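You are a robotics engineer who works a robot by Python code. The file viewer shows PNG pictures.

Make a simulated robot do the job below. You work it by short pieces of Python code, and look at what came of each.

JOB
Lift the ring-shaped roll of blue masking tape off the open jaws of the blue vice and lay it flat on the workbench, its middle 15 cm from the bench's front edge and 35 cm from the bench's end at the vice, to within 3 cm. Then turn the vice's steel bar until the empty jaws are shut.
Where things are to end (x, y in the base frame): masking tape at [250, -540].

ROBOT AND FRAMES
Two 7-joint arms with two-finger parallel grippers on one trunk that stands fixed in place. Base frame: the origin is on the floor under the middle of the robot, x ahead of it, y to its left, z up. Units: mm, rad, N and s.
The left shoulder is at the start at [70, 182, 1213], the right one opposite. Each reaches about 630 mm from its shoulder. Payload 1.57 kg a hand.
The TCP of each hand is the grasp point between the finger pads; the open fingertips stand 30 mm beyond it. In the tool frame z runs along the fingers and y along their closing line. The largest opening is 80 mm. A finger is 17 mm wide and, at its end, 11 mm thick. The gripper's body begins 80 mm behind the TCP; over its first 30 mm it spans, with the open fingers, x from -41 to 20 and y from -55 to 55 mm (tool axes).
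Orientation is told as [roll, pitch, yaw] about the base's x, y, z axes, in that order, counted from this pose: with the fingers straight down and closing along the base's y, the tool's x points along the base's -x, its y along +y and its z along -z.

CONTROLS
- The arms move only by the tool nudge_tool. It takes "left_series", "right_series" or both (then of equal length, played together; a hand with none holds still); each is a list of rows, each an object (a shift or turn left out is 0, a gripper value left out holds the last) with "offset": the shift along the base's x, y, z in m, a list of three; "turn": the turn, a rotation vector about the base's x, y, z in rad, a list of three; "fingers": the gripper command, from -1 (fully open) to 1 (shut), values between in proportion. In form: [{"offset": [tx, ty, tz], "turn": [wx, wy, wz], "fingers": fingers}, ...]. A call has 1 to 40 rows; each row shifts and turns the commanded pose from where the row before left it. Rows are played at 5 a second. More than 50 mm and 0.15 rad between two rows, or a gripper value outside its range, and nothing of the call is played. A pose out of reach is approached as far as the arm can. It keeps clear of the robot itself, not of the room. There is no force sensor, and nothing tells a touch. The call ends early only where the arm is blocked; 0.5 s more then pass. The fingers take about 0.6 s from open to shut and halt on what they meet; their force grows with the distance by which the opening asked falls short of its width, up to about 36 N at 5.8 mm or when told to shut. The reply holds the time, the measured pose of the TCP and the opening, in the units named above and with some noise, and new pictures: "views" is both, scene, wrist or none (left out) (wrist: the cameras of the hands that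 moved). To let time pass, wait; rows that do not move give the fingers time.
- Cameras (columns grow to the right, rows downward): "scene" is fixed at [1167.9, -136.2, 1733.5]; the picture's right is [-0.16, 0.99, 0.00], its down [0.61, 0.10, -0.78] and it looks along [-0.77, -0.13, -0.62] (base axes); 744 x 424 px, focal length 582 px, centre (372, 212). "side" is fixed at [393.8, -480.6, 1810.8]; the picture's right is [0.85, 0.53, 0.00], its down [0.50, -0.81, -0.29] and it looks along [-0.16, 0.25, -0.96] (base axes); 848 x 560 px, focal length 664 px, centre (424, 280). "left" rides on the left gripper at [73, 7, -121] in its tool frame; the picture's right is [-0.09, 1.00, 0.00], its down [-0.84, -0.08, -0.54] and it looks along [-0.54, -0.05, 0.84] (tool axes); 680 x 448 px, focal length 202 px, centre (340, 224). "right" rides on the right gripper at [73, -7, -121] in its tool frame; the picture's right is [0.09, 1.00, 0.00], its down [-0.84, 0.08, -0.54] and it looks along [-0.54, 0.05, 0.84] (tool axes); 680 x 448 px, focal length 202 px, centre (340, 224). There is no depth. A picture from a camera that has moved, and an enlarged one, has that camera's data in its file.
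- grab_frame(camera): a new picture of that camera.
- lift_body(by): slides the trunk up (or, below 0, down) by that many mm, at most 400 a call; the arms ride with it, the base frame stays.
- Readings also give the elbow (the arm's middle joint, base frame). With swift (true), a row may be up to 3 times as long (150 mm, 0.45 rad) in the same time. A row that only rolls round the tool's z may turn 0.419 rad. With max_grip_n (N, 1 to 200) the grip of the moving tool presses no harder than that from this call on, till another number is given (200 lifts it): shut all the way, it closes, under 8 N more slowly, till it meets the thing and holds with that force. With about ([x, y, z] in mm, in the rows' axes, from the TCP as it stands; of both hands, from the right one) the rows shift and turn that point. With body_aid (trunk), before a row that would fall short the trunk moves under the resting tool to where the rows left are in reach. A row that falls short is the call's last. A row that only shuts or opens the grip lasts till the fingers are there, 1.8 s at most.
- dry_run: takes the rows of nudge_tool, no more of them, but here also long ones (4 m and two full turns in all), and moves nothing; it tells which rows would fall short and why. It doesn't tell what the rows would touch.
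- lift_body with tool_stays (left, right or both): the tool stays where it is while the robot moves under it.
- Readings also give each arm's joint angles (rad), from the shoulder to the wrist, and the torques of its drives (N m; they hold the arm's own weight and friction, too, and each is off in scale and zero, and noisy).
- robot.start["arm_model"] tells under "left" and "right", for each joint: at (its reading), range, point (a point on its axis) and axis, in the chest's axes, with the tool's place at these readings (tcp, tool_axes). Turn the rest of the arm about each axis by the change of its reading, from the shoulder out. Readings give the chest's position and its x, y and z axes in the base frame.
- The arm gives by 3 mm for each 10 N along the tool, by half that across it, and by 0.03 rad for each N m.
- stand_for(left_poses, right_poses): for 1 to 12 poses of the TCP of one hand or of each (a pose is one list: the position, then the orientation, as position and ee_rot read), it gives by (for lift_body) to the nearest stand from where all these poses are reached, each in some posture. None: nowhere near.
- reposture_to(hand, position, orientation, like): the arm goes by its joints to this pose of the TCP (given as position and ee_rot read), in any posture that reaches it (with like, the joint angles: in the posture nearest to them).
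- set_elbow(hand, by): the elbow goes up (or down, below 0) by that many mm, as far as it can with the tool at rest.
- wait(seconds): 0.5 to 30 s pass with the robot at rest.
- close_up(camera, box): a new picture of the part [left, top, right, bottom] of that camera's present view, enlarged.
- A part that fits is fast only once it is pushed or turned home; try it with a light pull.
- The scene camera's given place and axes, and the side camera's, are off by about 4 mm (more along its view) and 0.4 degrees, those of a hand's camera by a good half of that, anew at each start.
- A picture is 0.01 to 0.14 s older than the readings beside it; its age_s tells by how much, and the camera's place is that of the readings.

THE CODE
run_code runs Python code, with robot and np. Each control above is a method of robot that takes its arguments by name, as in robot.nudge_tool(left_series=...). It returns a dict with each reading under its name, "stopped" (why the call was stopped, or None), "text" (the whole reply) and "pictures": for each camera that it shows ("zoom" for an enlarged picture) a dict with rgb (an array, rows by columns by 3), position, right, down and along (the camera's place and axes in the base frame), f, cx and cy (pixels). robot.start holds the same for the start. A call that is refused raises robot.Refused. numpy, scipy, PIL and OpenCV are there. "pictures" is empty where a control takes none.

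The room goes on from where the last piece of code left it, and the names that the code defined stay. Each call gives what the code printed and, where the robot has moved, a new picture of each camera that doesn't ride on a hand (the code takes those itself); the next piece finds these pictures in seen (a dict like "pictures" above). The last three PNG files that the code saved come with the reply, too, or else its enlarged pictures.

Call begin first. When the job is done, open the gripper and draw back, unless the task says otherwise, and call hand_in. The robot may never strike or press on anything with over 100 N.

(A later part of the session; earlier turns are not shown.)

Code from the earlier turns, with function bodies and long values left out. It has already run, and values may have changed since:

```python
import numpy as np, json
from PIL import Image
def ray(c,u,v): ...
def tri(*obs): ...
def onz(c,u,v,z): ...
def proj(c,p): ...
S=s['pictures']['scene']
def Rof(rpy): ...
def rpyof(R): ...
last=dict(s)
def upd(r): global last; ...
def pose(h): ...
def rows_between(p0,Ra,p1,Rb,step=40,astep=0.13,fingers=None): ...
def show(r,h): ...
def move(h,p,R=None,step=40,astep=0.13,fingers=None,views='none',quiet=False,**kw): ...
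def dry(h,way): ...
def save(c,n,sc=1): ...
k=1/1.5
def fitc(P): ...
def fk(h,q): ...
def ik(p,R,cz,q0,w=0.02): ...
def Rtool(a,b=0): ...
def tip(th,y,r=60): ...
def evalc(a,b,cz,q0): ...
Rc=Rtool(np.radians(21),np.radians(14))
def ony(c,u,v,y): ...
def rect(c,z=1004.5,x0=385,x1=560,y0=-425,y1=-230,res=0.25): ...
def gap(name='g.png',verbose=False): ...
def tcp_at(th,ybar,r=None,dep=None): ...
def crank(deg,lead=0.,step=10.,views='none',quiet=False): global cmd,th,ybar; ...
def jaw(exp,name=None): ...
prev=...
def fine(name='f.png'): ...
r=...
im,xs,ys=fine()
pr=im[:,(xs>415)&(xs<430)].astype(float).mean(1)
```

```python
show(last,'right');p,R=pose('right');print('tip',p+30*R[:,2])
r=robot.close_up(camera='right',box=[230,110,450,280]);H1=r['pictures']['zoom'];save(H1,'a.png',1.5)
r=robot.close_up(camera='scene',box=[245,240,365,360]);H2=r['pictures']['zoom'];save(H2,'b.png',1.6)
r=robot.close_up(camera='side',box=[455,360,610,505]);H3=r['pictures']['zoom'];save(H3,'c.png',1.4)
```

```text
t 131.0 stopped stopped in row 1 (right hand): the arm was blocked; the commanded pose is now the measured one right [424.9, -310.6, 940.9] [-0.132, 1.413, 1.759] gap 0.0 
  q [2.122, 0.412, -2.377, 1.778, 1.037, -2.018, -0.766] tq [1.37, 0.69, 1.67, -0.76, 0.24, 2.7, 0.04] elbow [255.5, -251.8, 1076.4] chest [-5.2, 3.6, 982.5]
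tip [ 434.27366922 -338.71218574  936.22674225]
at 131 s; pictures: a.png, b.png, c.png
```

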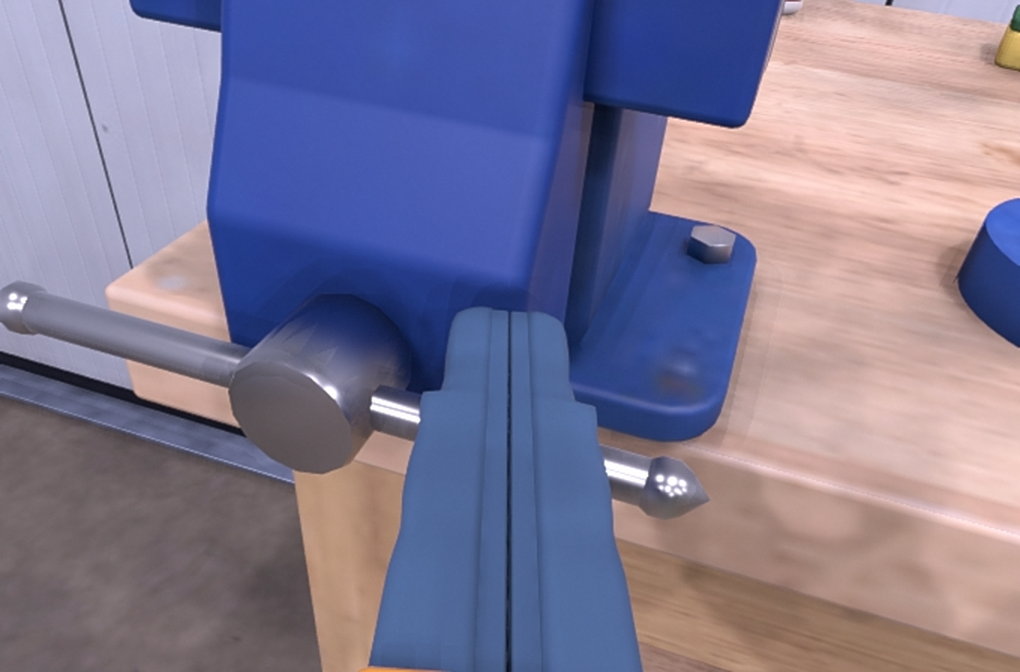

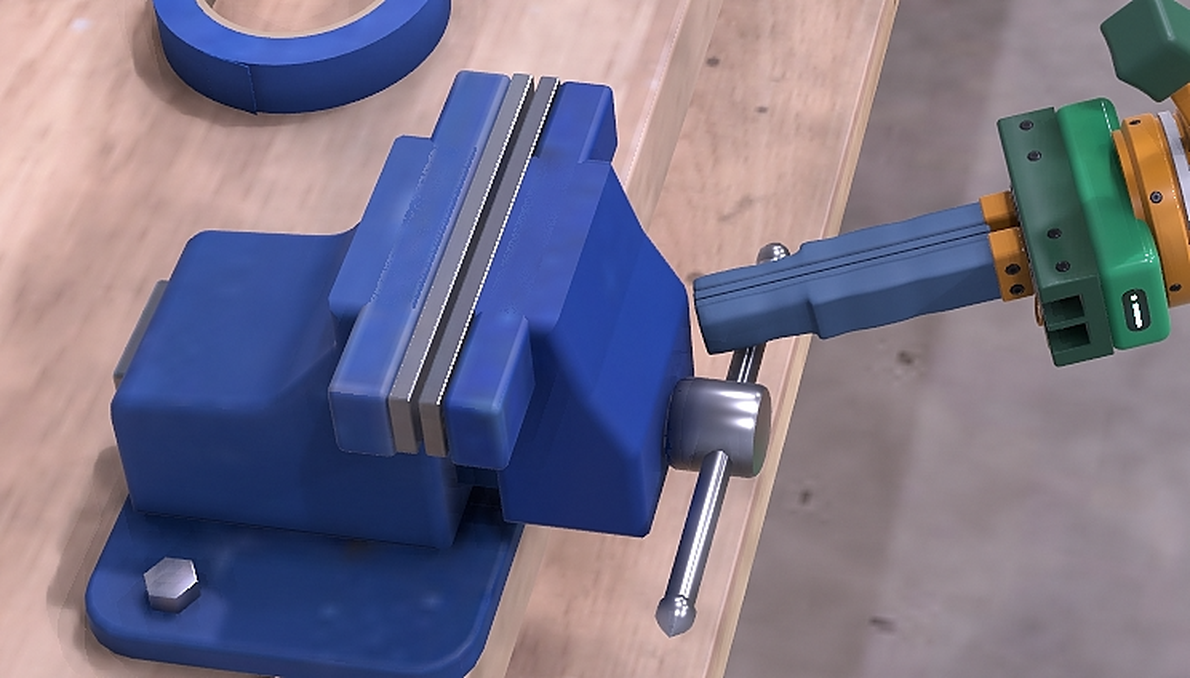

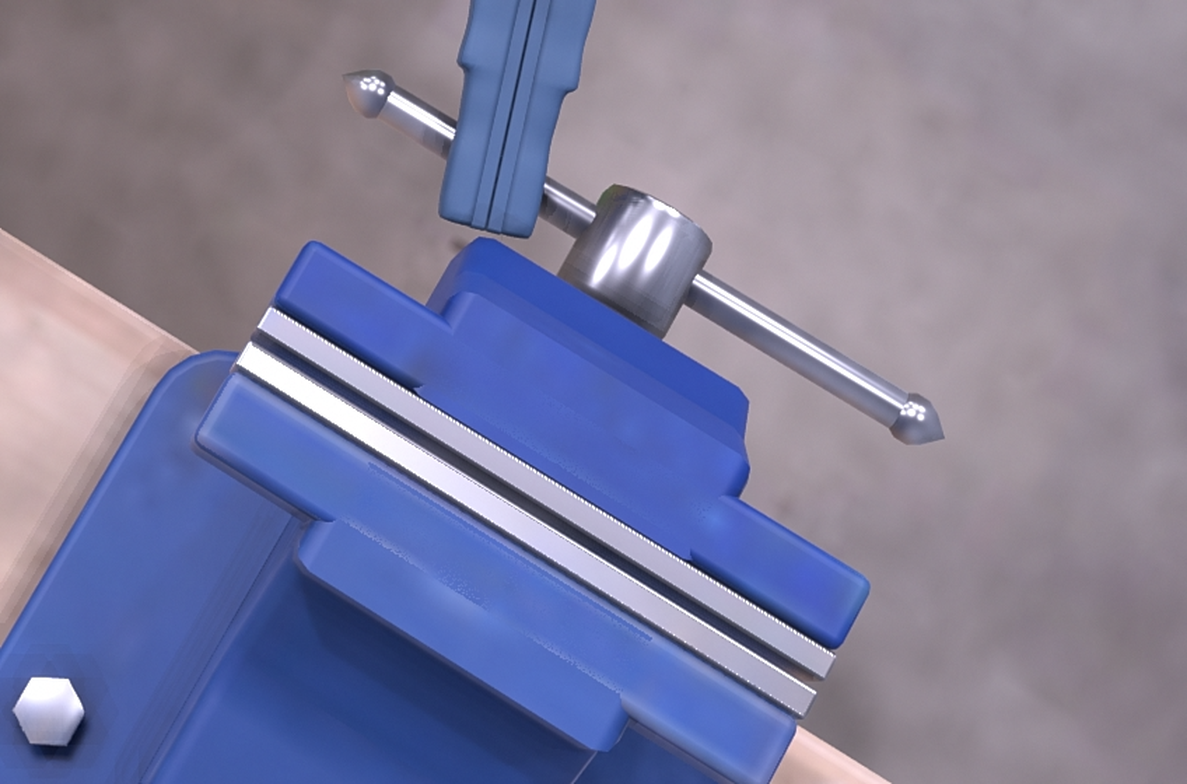

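```python
def barang(c,uv1,uv2,y):
    a=ony(c,*uv1,y);b=ony(c,*uv2,y);d=a-b;return a,b,round(float(np.degrees(np.arctan2(d[2],d[0]))%360),1)
print('loaded',barang(H1,(673*k,488*k),(18*k,306*k),-323.3))
r=upd(robot.nudge_tool(right_series=[{'offset':[-0.002,0.001,0.006]},{'offset':[-0.002,0.001,0.006]},{'offset':[-0.002,0.001,0.006]}]));show(r,'right')
p,R=pose('right')
r=move('right',[p[0]-8,p[1]+25,p[2]+6],Rc,step=10,astep=0.04)
r=robot.close_up(camera='right',box=[210,100,450,280]);H4=r['pictures']['zoom'];save(H4,'a.png',1.5)
im,xs,ys=fine()
pr=im[:,(xs>415)&(xs<430)].astype(float).mean(1)
print([(round(float(y),2),int(p[0])) for y,p in zip(ys[::2],pr[::2]) if -395<y<-383])
r=robot.close_up(camera='scene',box=[250,250,370,360]);H5=r['pictures']['zoom'];save(H5,'b.png',1.6)
```

```text
loaded (array([ 396.7, -323.3,  926.7]), array([ 550.2, -323.3,  926. ]), 179.7)
t 132.1 stopped None right [423.0, -312.4, 955.2] [-0.129, 1.402, 1.77] gap 0.0 
  q [2.201, 0.415, -2.381, 1.834, 1.08, -2.021, -0.775] tq [6.17, -0.8, 2.15, -1.43, -0.5, -0.68, -0.04] elbow [246.2, -257.3, 1092.0] chest [0.8, 0.4, 984.1]
t 133.2 stopped None right [413.6, -286.4, 960.9] [-0.01, 1.329, 1.93] gap 0.0 
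  q [2.251, 0.394, -2.299, 1.885, 1.183, -2.032, -0.794] tq [5.37, -0.66, 1.94, -1.56, -0.58, -0.56, 0.05] elbow [241.1, -252.3, 1102.5] chest [0.7, 0.8, 984.1]
[(-383.25, 30), (-383.5, 24), (-383.75, 29), (-384.0, 62), (-384.25, 169), (-384.5, 231), (-384.75, 221), (-385.0, 201), (-385.25, 203), (-385.5, 203), (-385.75, 202), (-386.0, 201), (-386.25, 201), (-386.5, 200), (-386.75, 199), (-387.0, 199), (-387.25, 198), (-387.5, 198), (-387.75, 198), (-388.0, 197), (-388.25, 196), (-388.5, 196), (-388.75, 195), (-389.0, 195), (-389.25, 200), (-389.5, 172), (-389.75, 97), (-390.0, 81), (-390.25, 71), (-390.5, 50), (-390.75, 38), (-391.0, 41), (-391.25, 42), (-391.5, 45), (-391.75, 52), (-392.0, 54), (-392.25, 57), (-392.5, 54), (-392.75, 79), (-393.0, 124), (-393.25, 168), (-393.5, 159), (-393.75, 237), (-394.0, 254), (-394.25, 254), (-394.5, 254), (-394.75, 254)]
at 133 s; pictures: scene, side, a.png, f.png, b.png
```

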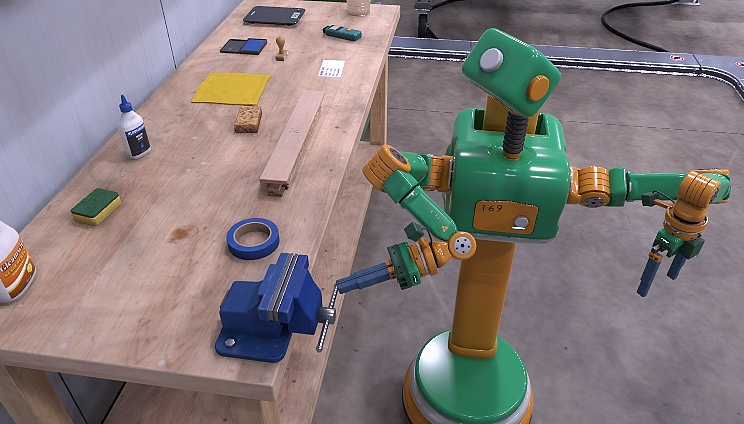

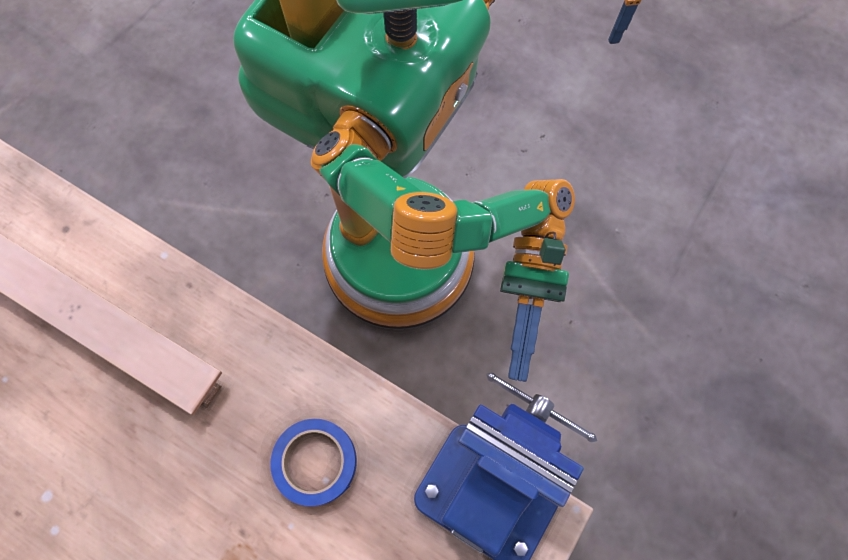

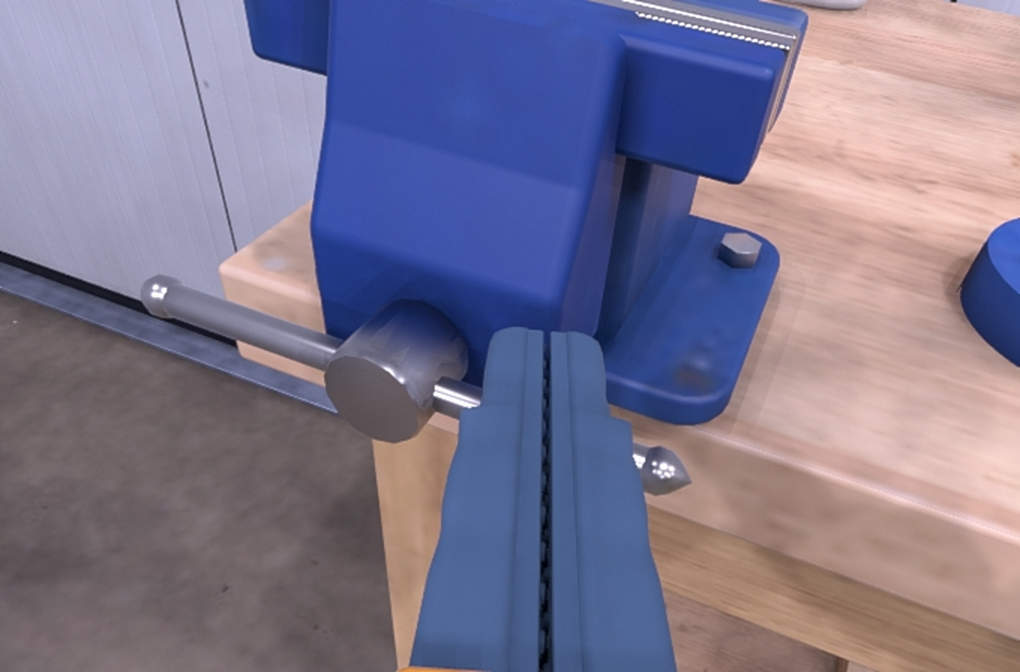

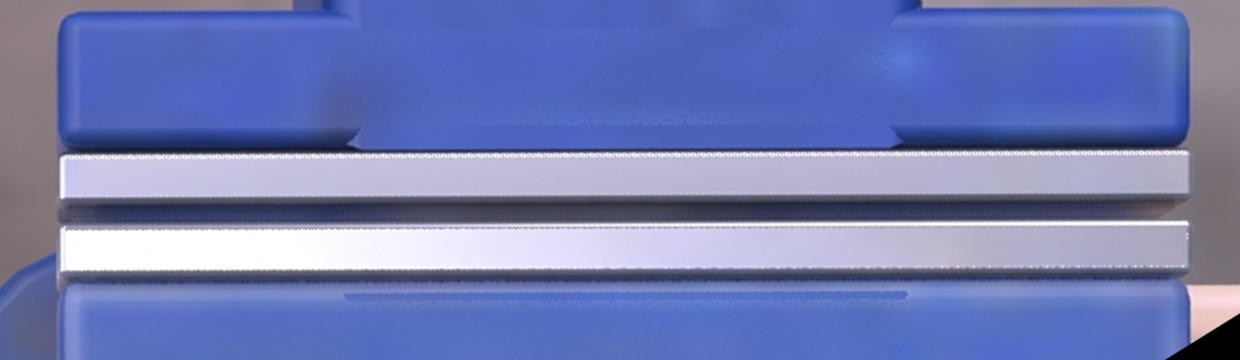

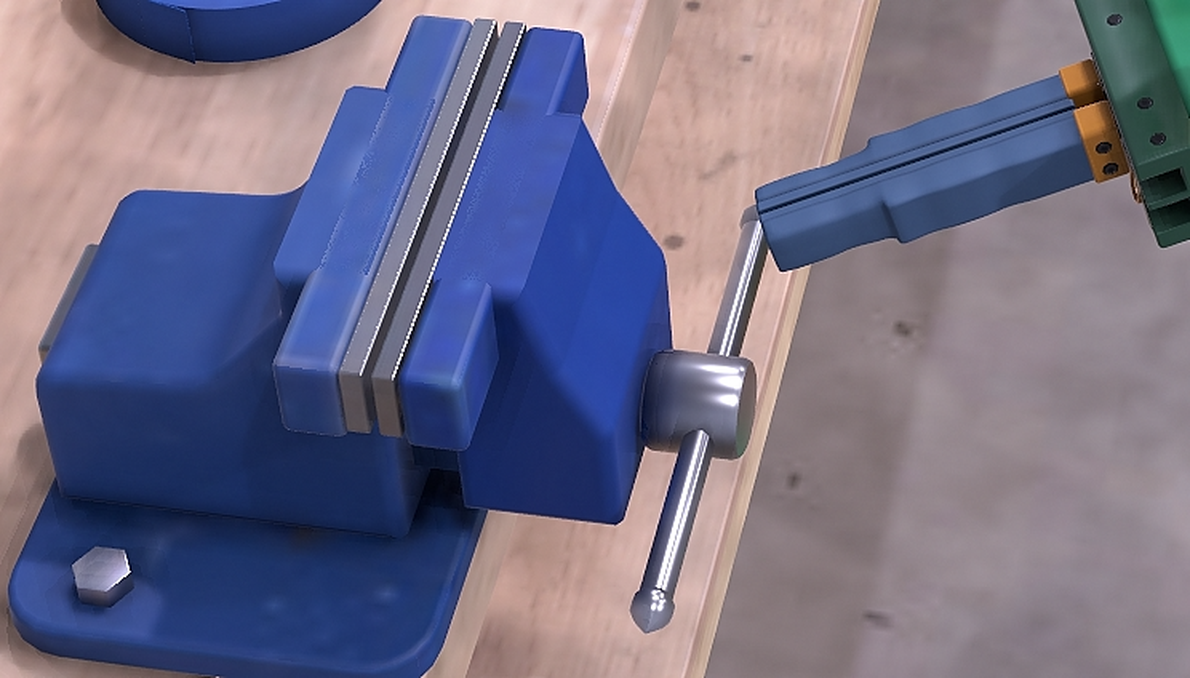

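```python
print('unloaded',barang(H4,(662*k,470*k),(160*k,296*k),-323.3))
p,R=pose('right')
r=move('right',[440,-225,975],Rc,step=20)
r=upd(robot.lift_body(by=150));show(r,'right')
r=upd(robot.nudge_tool(right_series=[{'fingers':-1},{},{}],views='wrist'));show(r,'right')
r=robot.close_up(camera='right',box=[260,170,420,290]);save(r['pictures']['zoom'],'a.png',1.5)
r=robot.close_up(camera='side',box=[250,360,620,560]);E=r['pictures']['zoom'];save(E,'b.png',1.3)
S2=robot.grab_frame(camera='scene')['pictures']['scene']
save({'rgb':np.vstack([S['rgb'],S2['rgb']])},'c.png',1.2)
```

```text
unloaded (array([ 396.5, -323.3,  926.1]), array([ 548.6, -323.3,  925.6]), 179.8)
t 134.6 stopped None right [441.8, -225.4, 973.5] [0.01, 1.323, 1.949] gap 0.0 
  q [2.229, 0.087, -2.29, 1.541, 1.335, -1.977, -0.89] tq [6.57, 1.2, 1.67, -1.46, -0.64, -0.48, 0.02] elbow [249.8, -183.7, 1104.4] chest [2.5, 0.2, 983.2]
t 136.9 stopped None right [442.4, -226.0, 1124.3] [0.01, 1.323, 1.949] gap 0.0 
  q [2.232, 0.086, -2.295, 1.539, 1.337, -1.972, -0.892] tq [6.49, 1.24, 1.75, -1.67, -0.54, -0.63, -0.04] elbow [252.2, -183.9, 1254.8] chest [2.7, 0.8, 1133.4]
t 138.9 stopped None right [440.7, -225.1, 1125.2] [0.023, 1.324, 1.958] gap 79.6 
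  q [2.234, 0.087, -2.295, 1.545, 1.339, -1.976, -0.892] tq [6.53, 1.29, 1.63, -1.51, -0.56, -0.59, 0.05] elbow [252.2, -183.9, 1254.8] chest [2.6, 0.7, 1133.4]
at 139 s; pictures: scene, side, a.png, b.png, c.png
```

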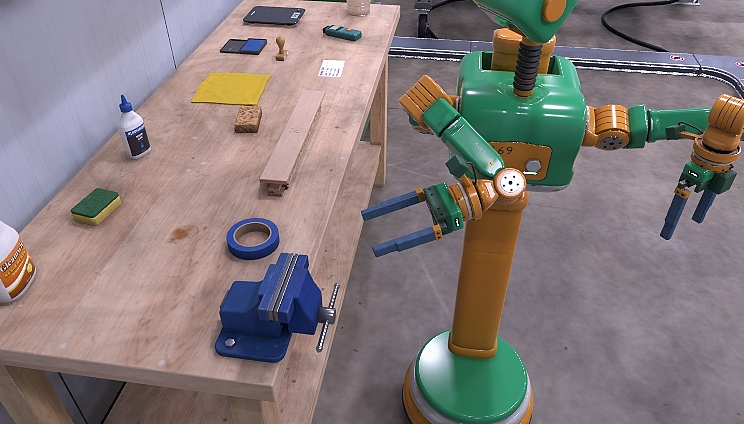

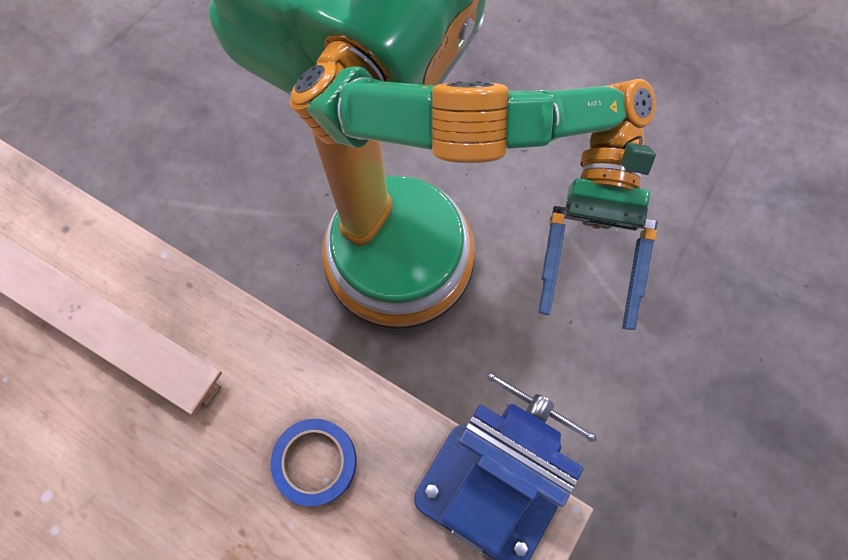

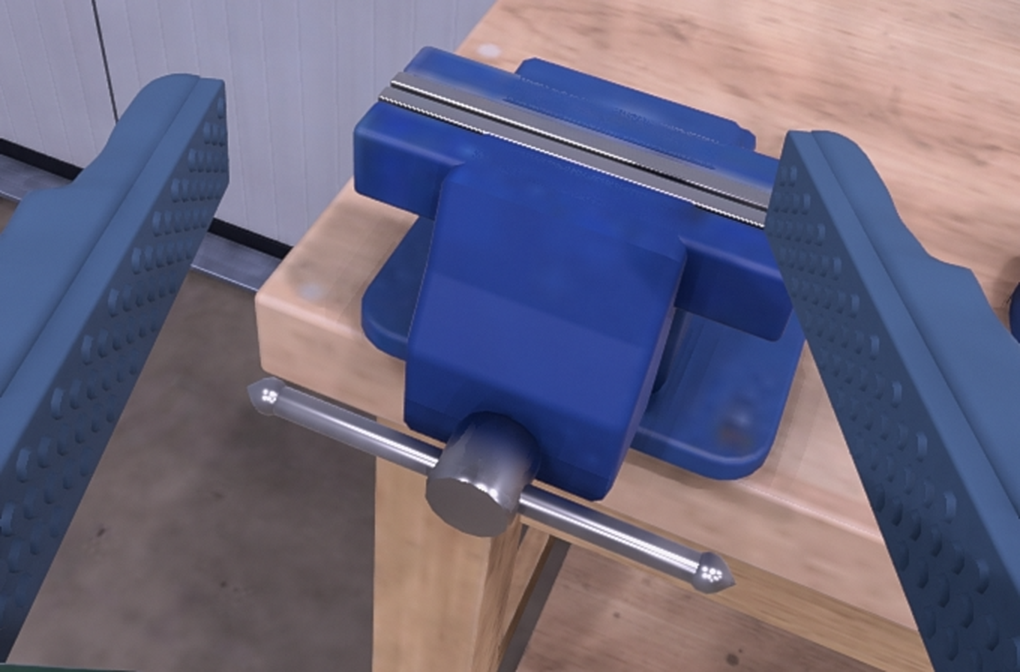

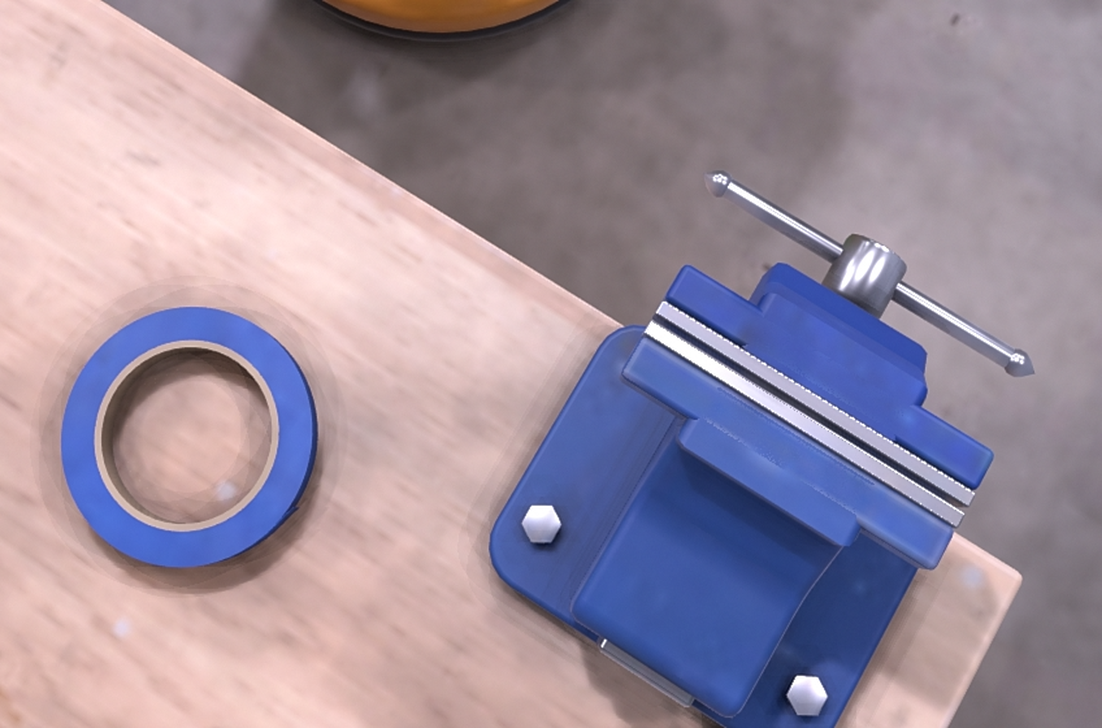

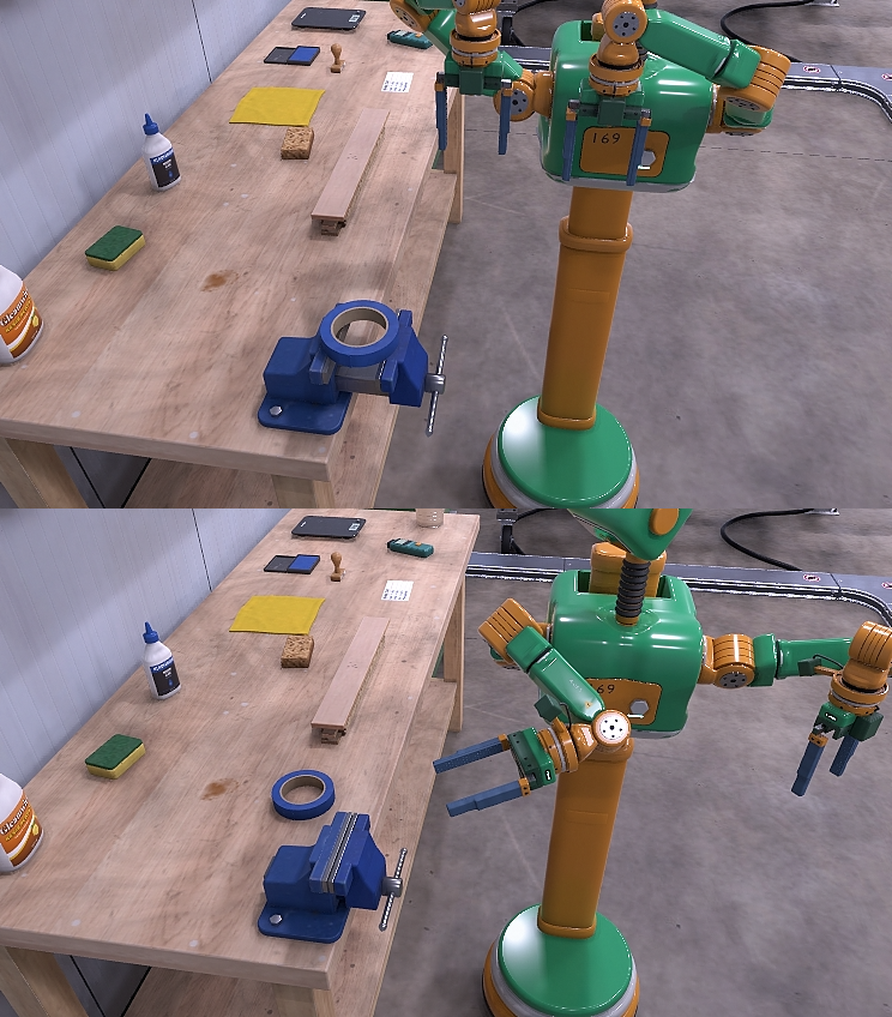

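Request:
hand_in()

```text
Handed in.
```

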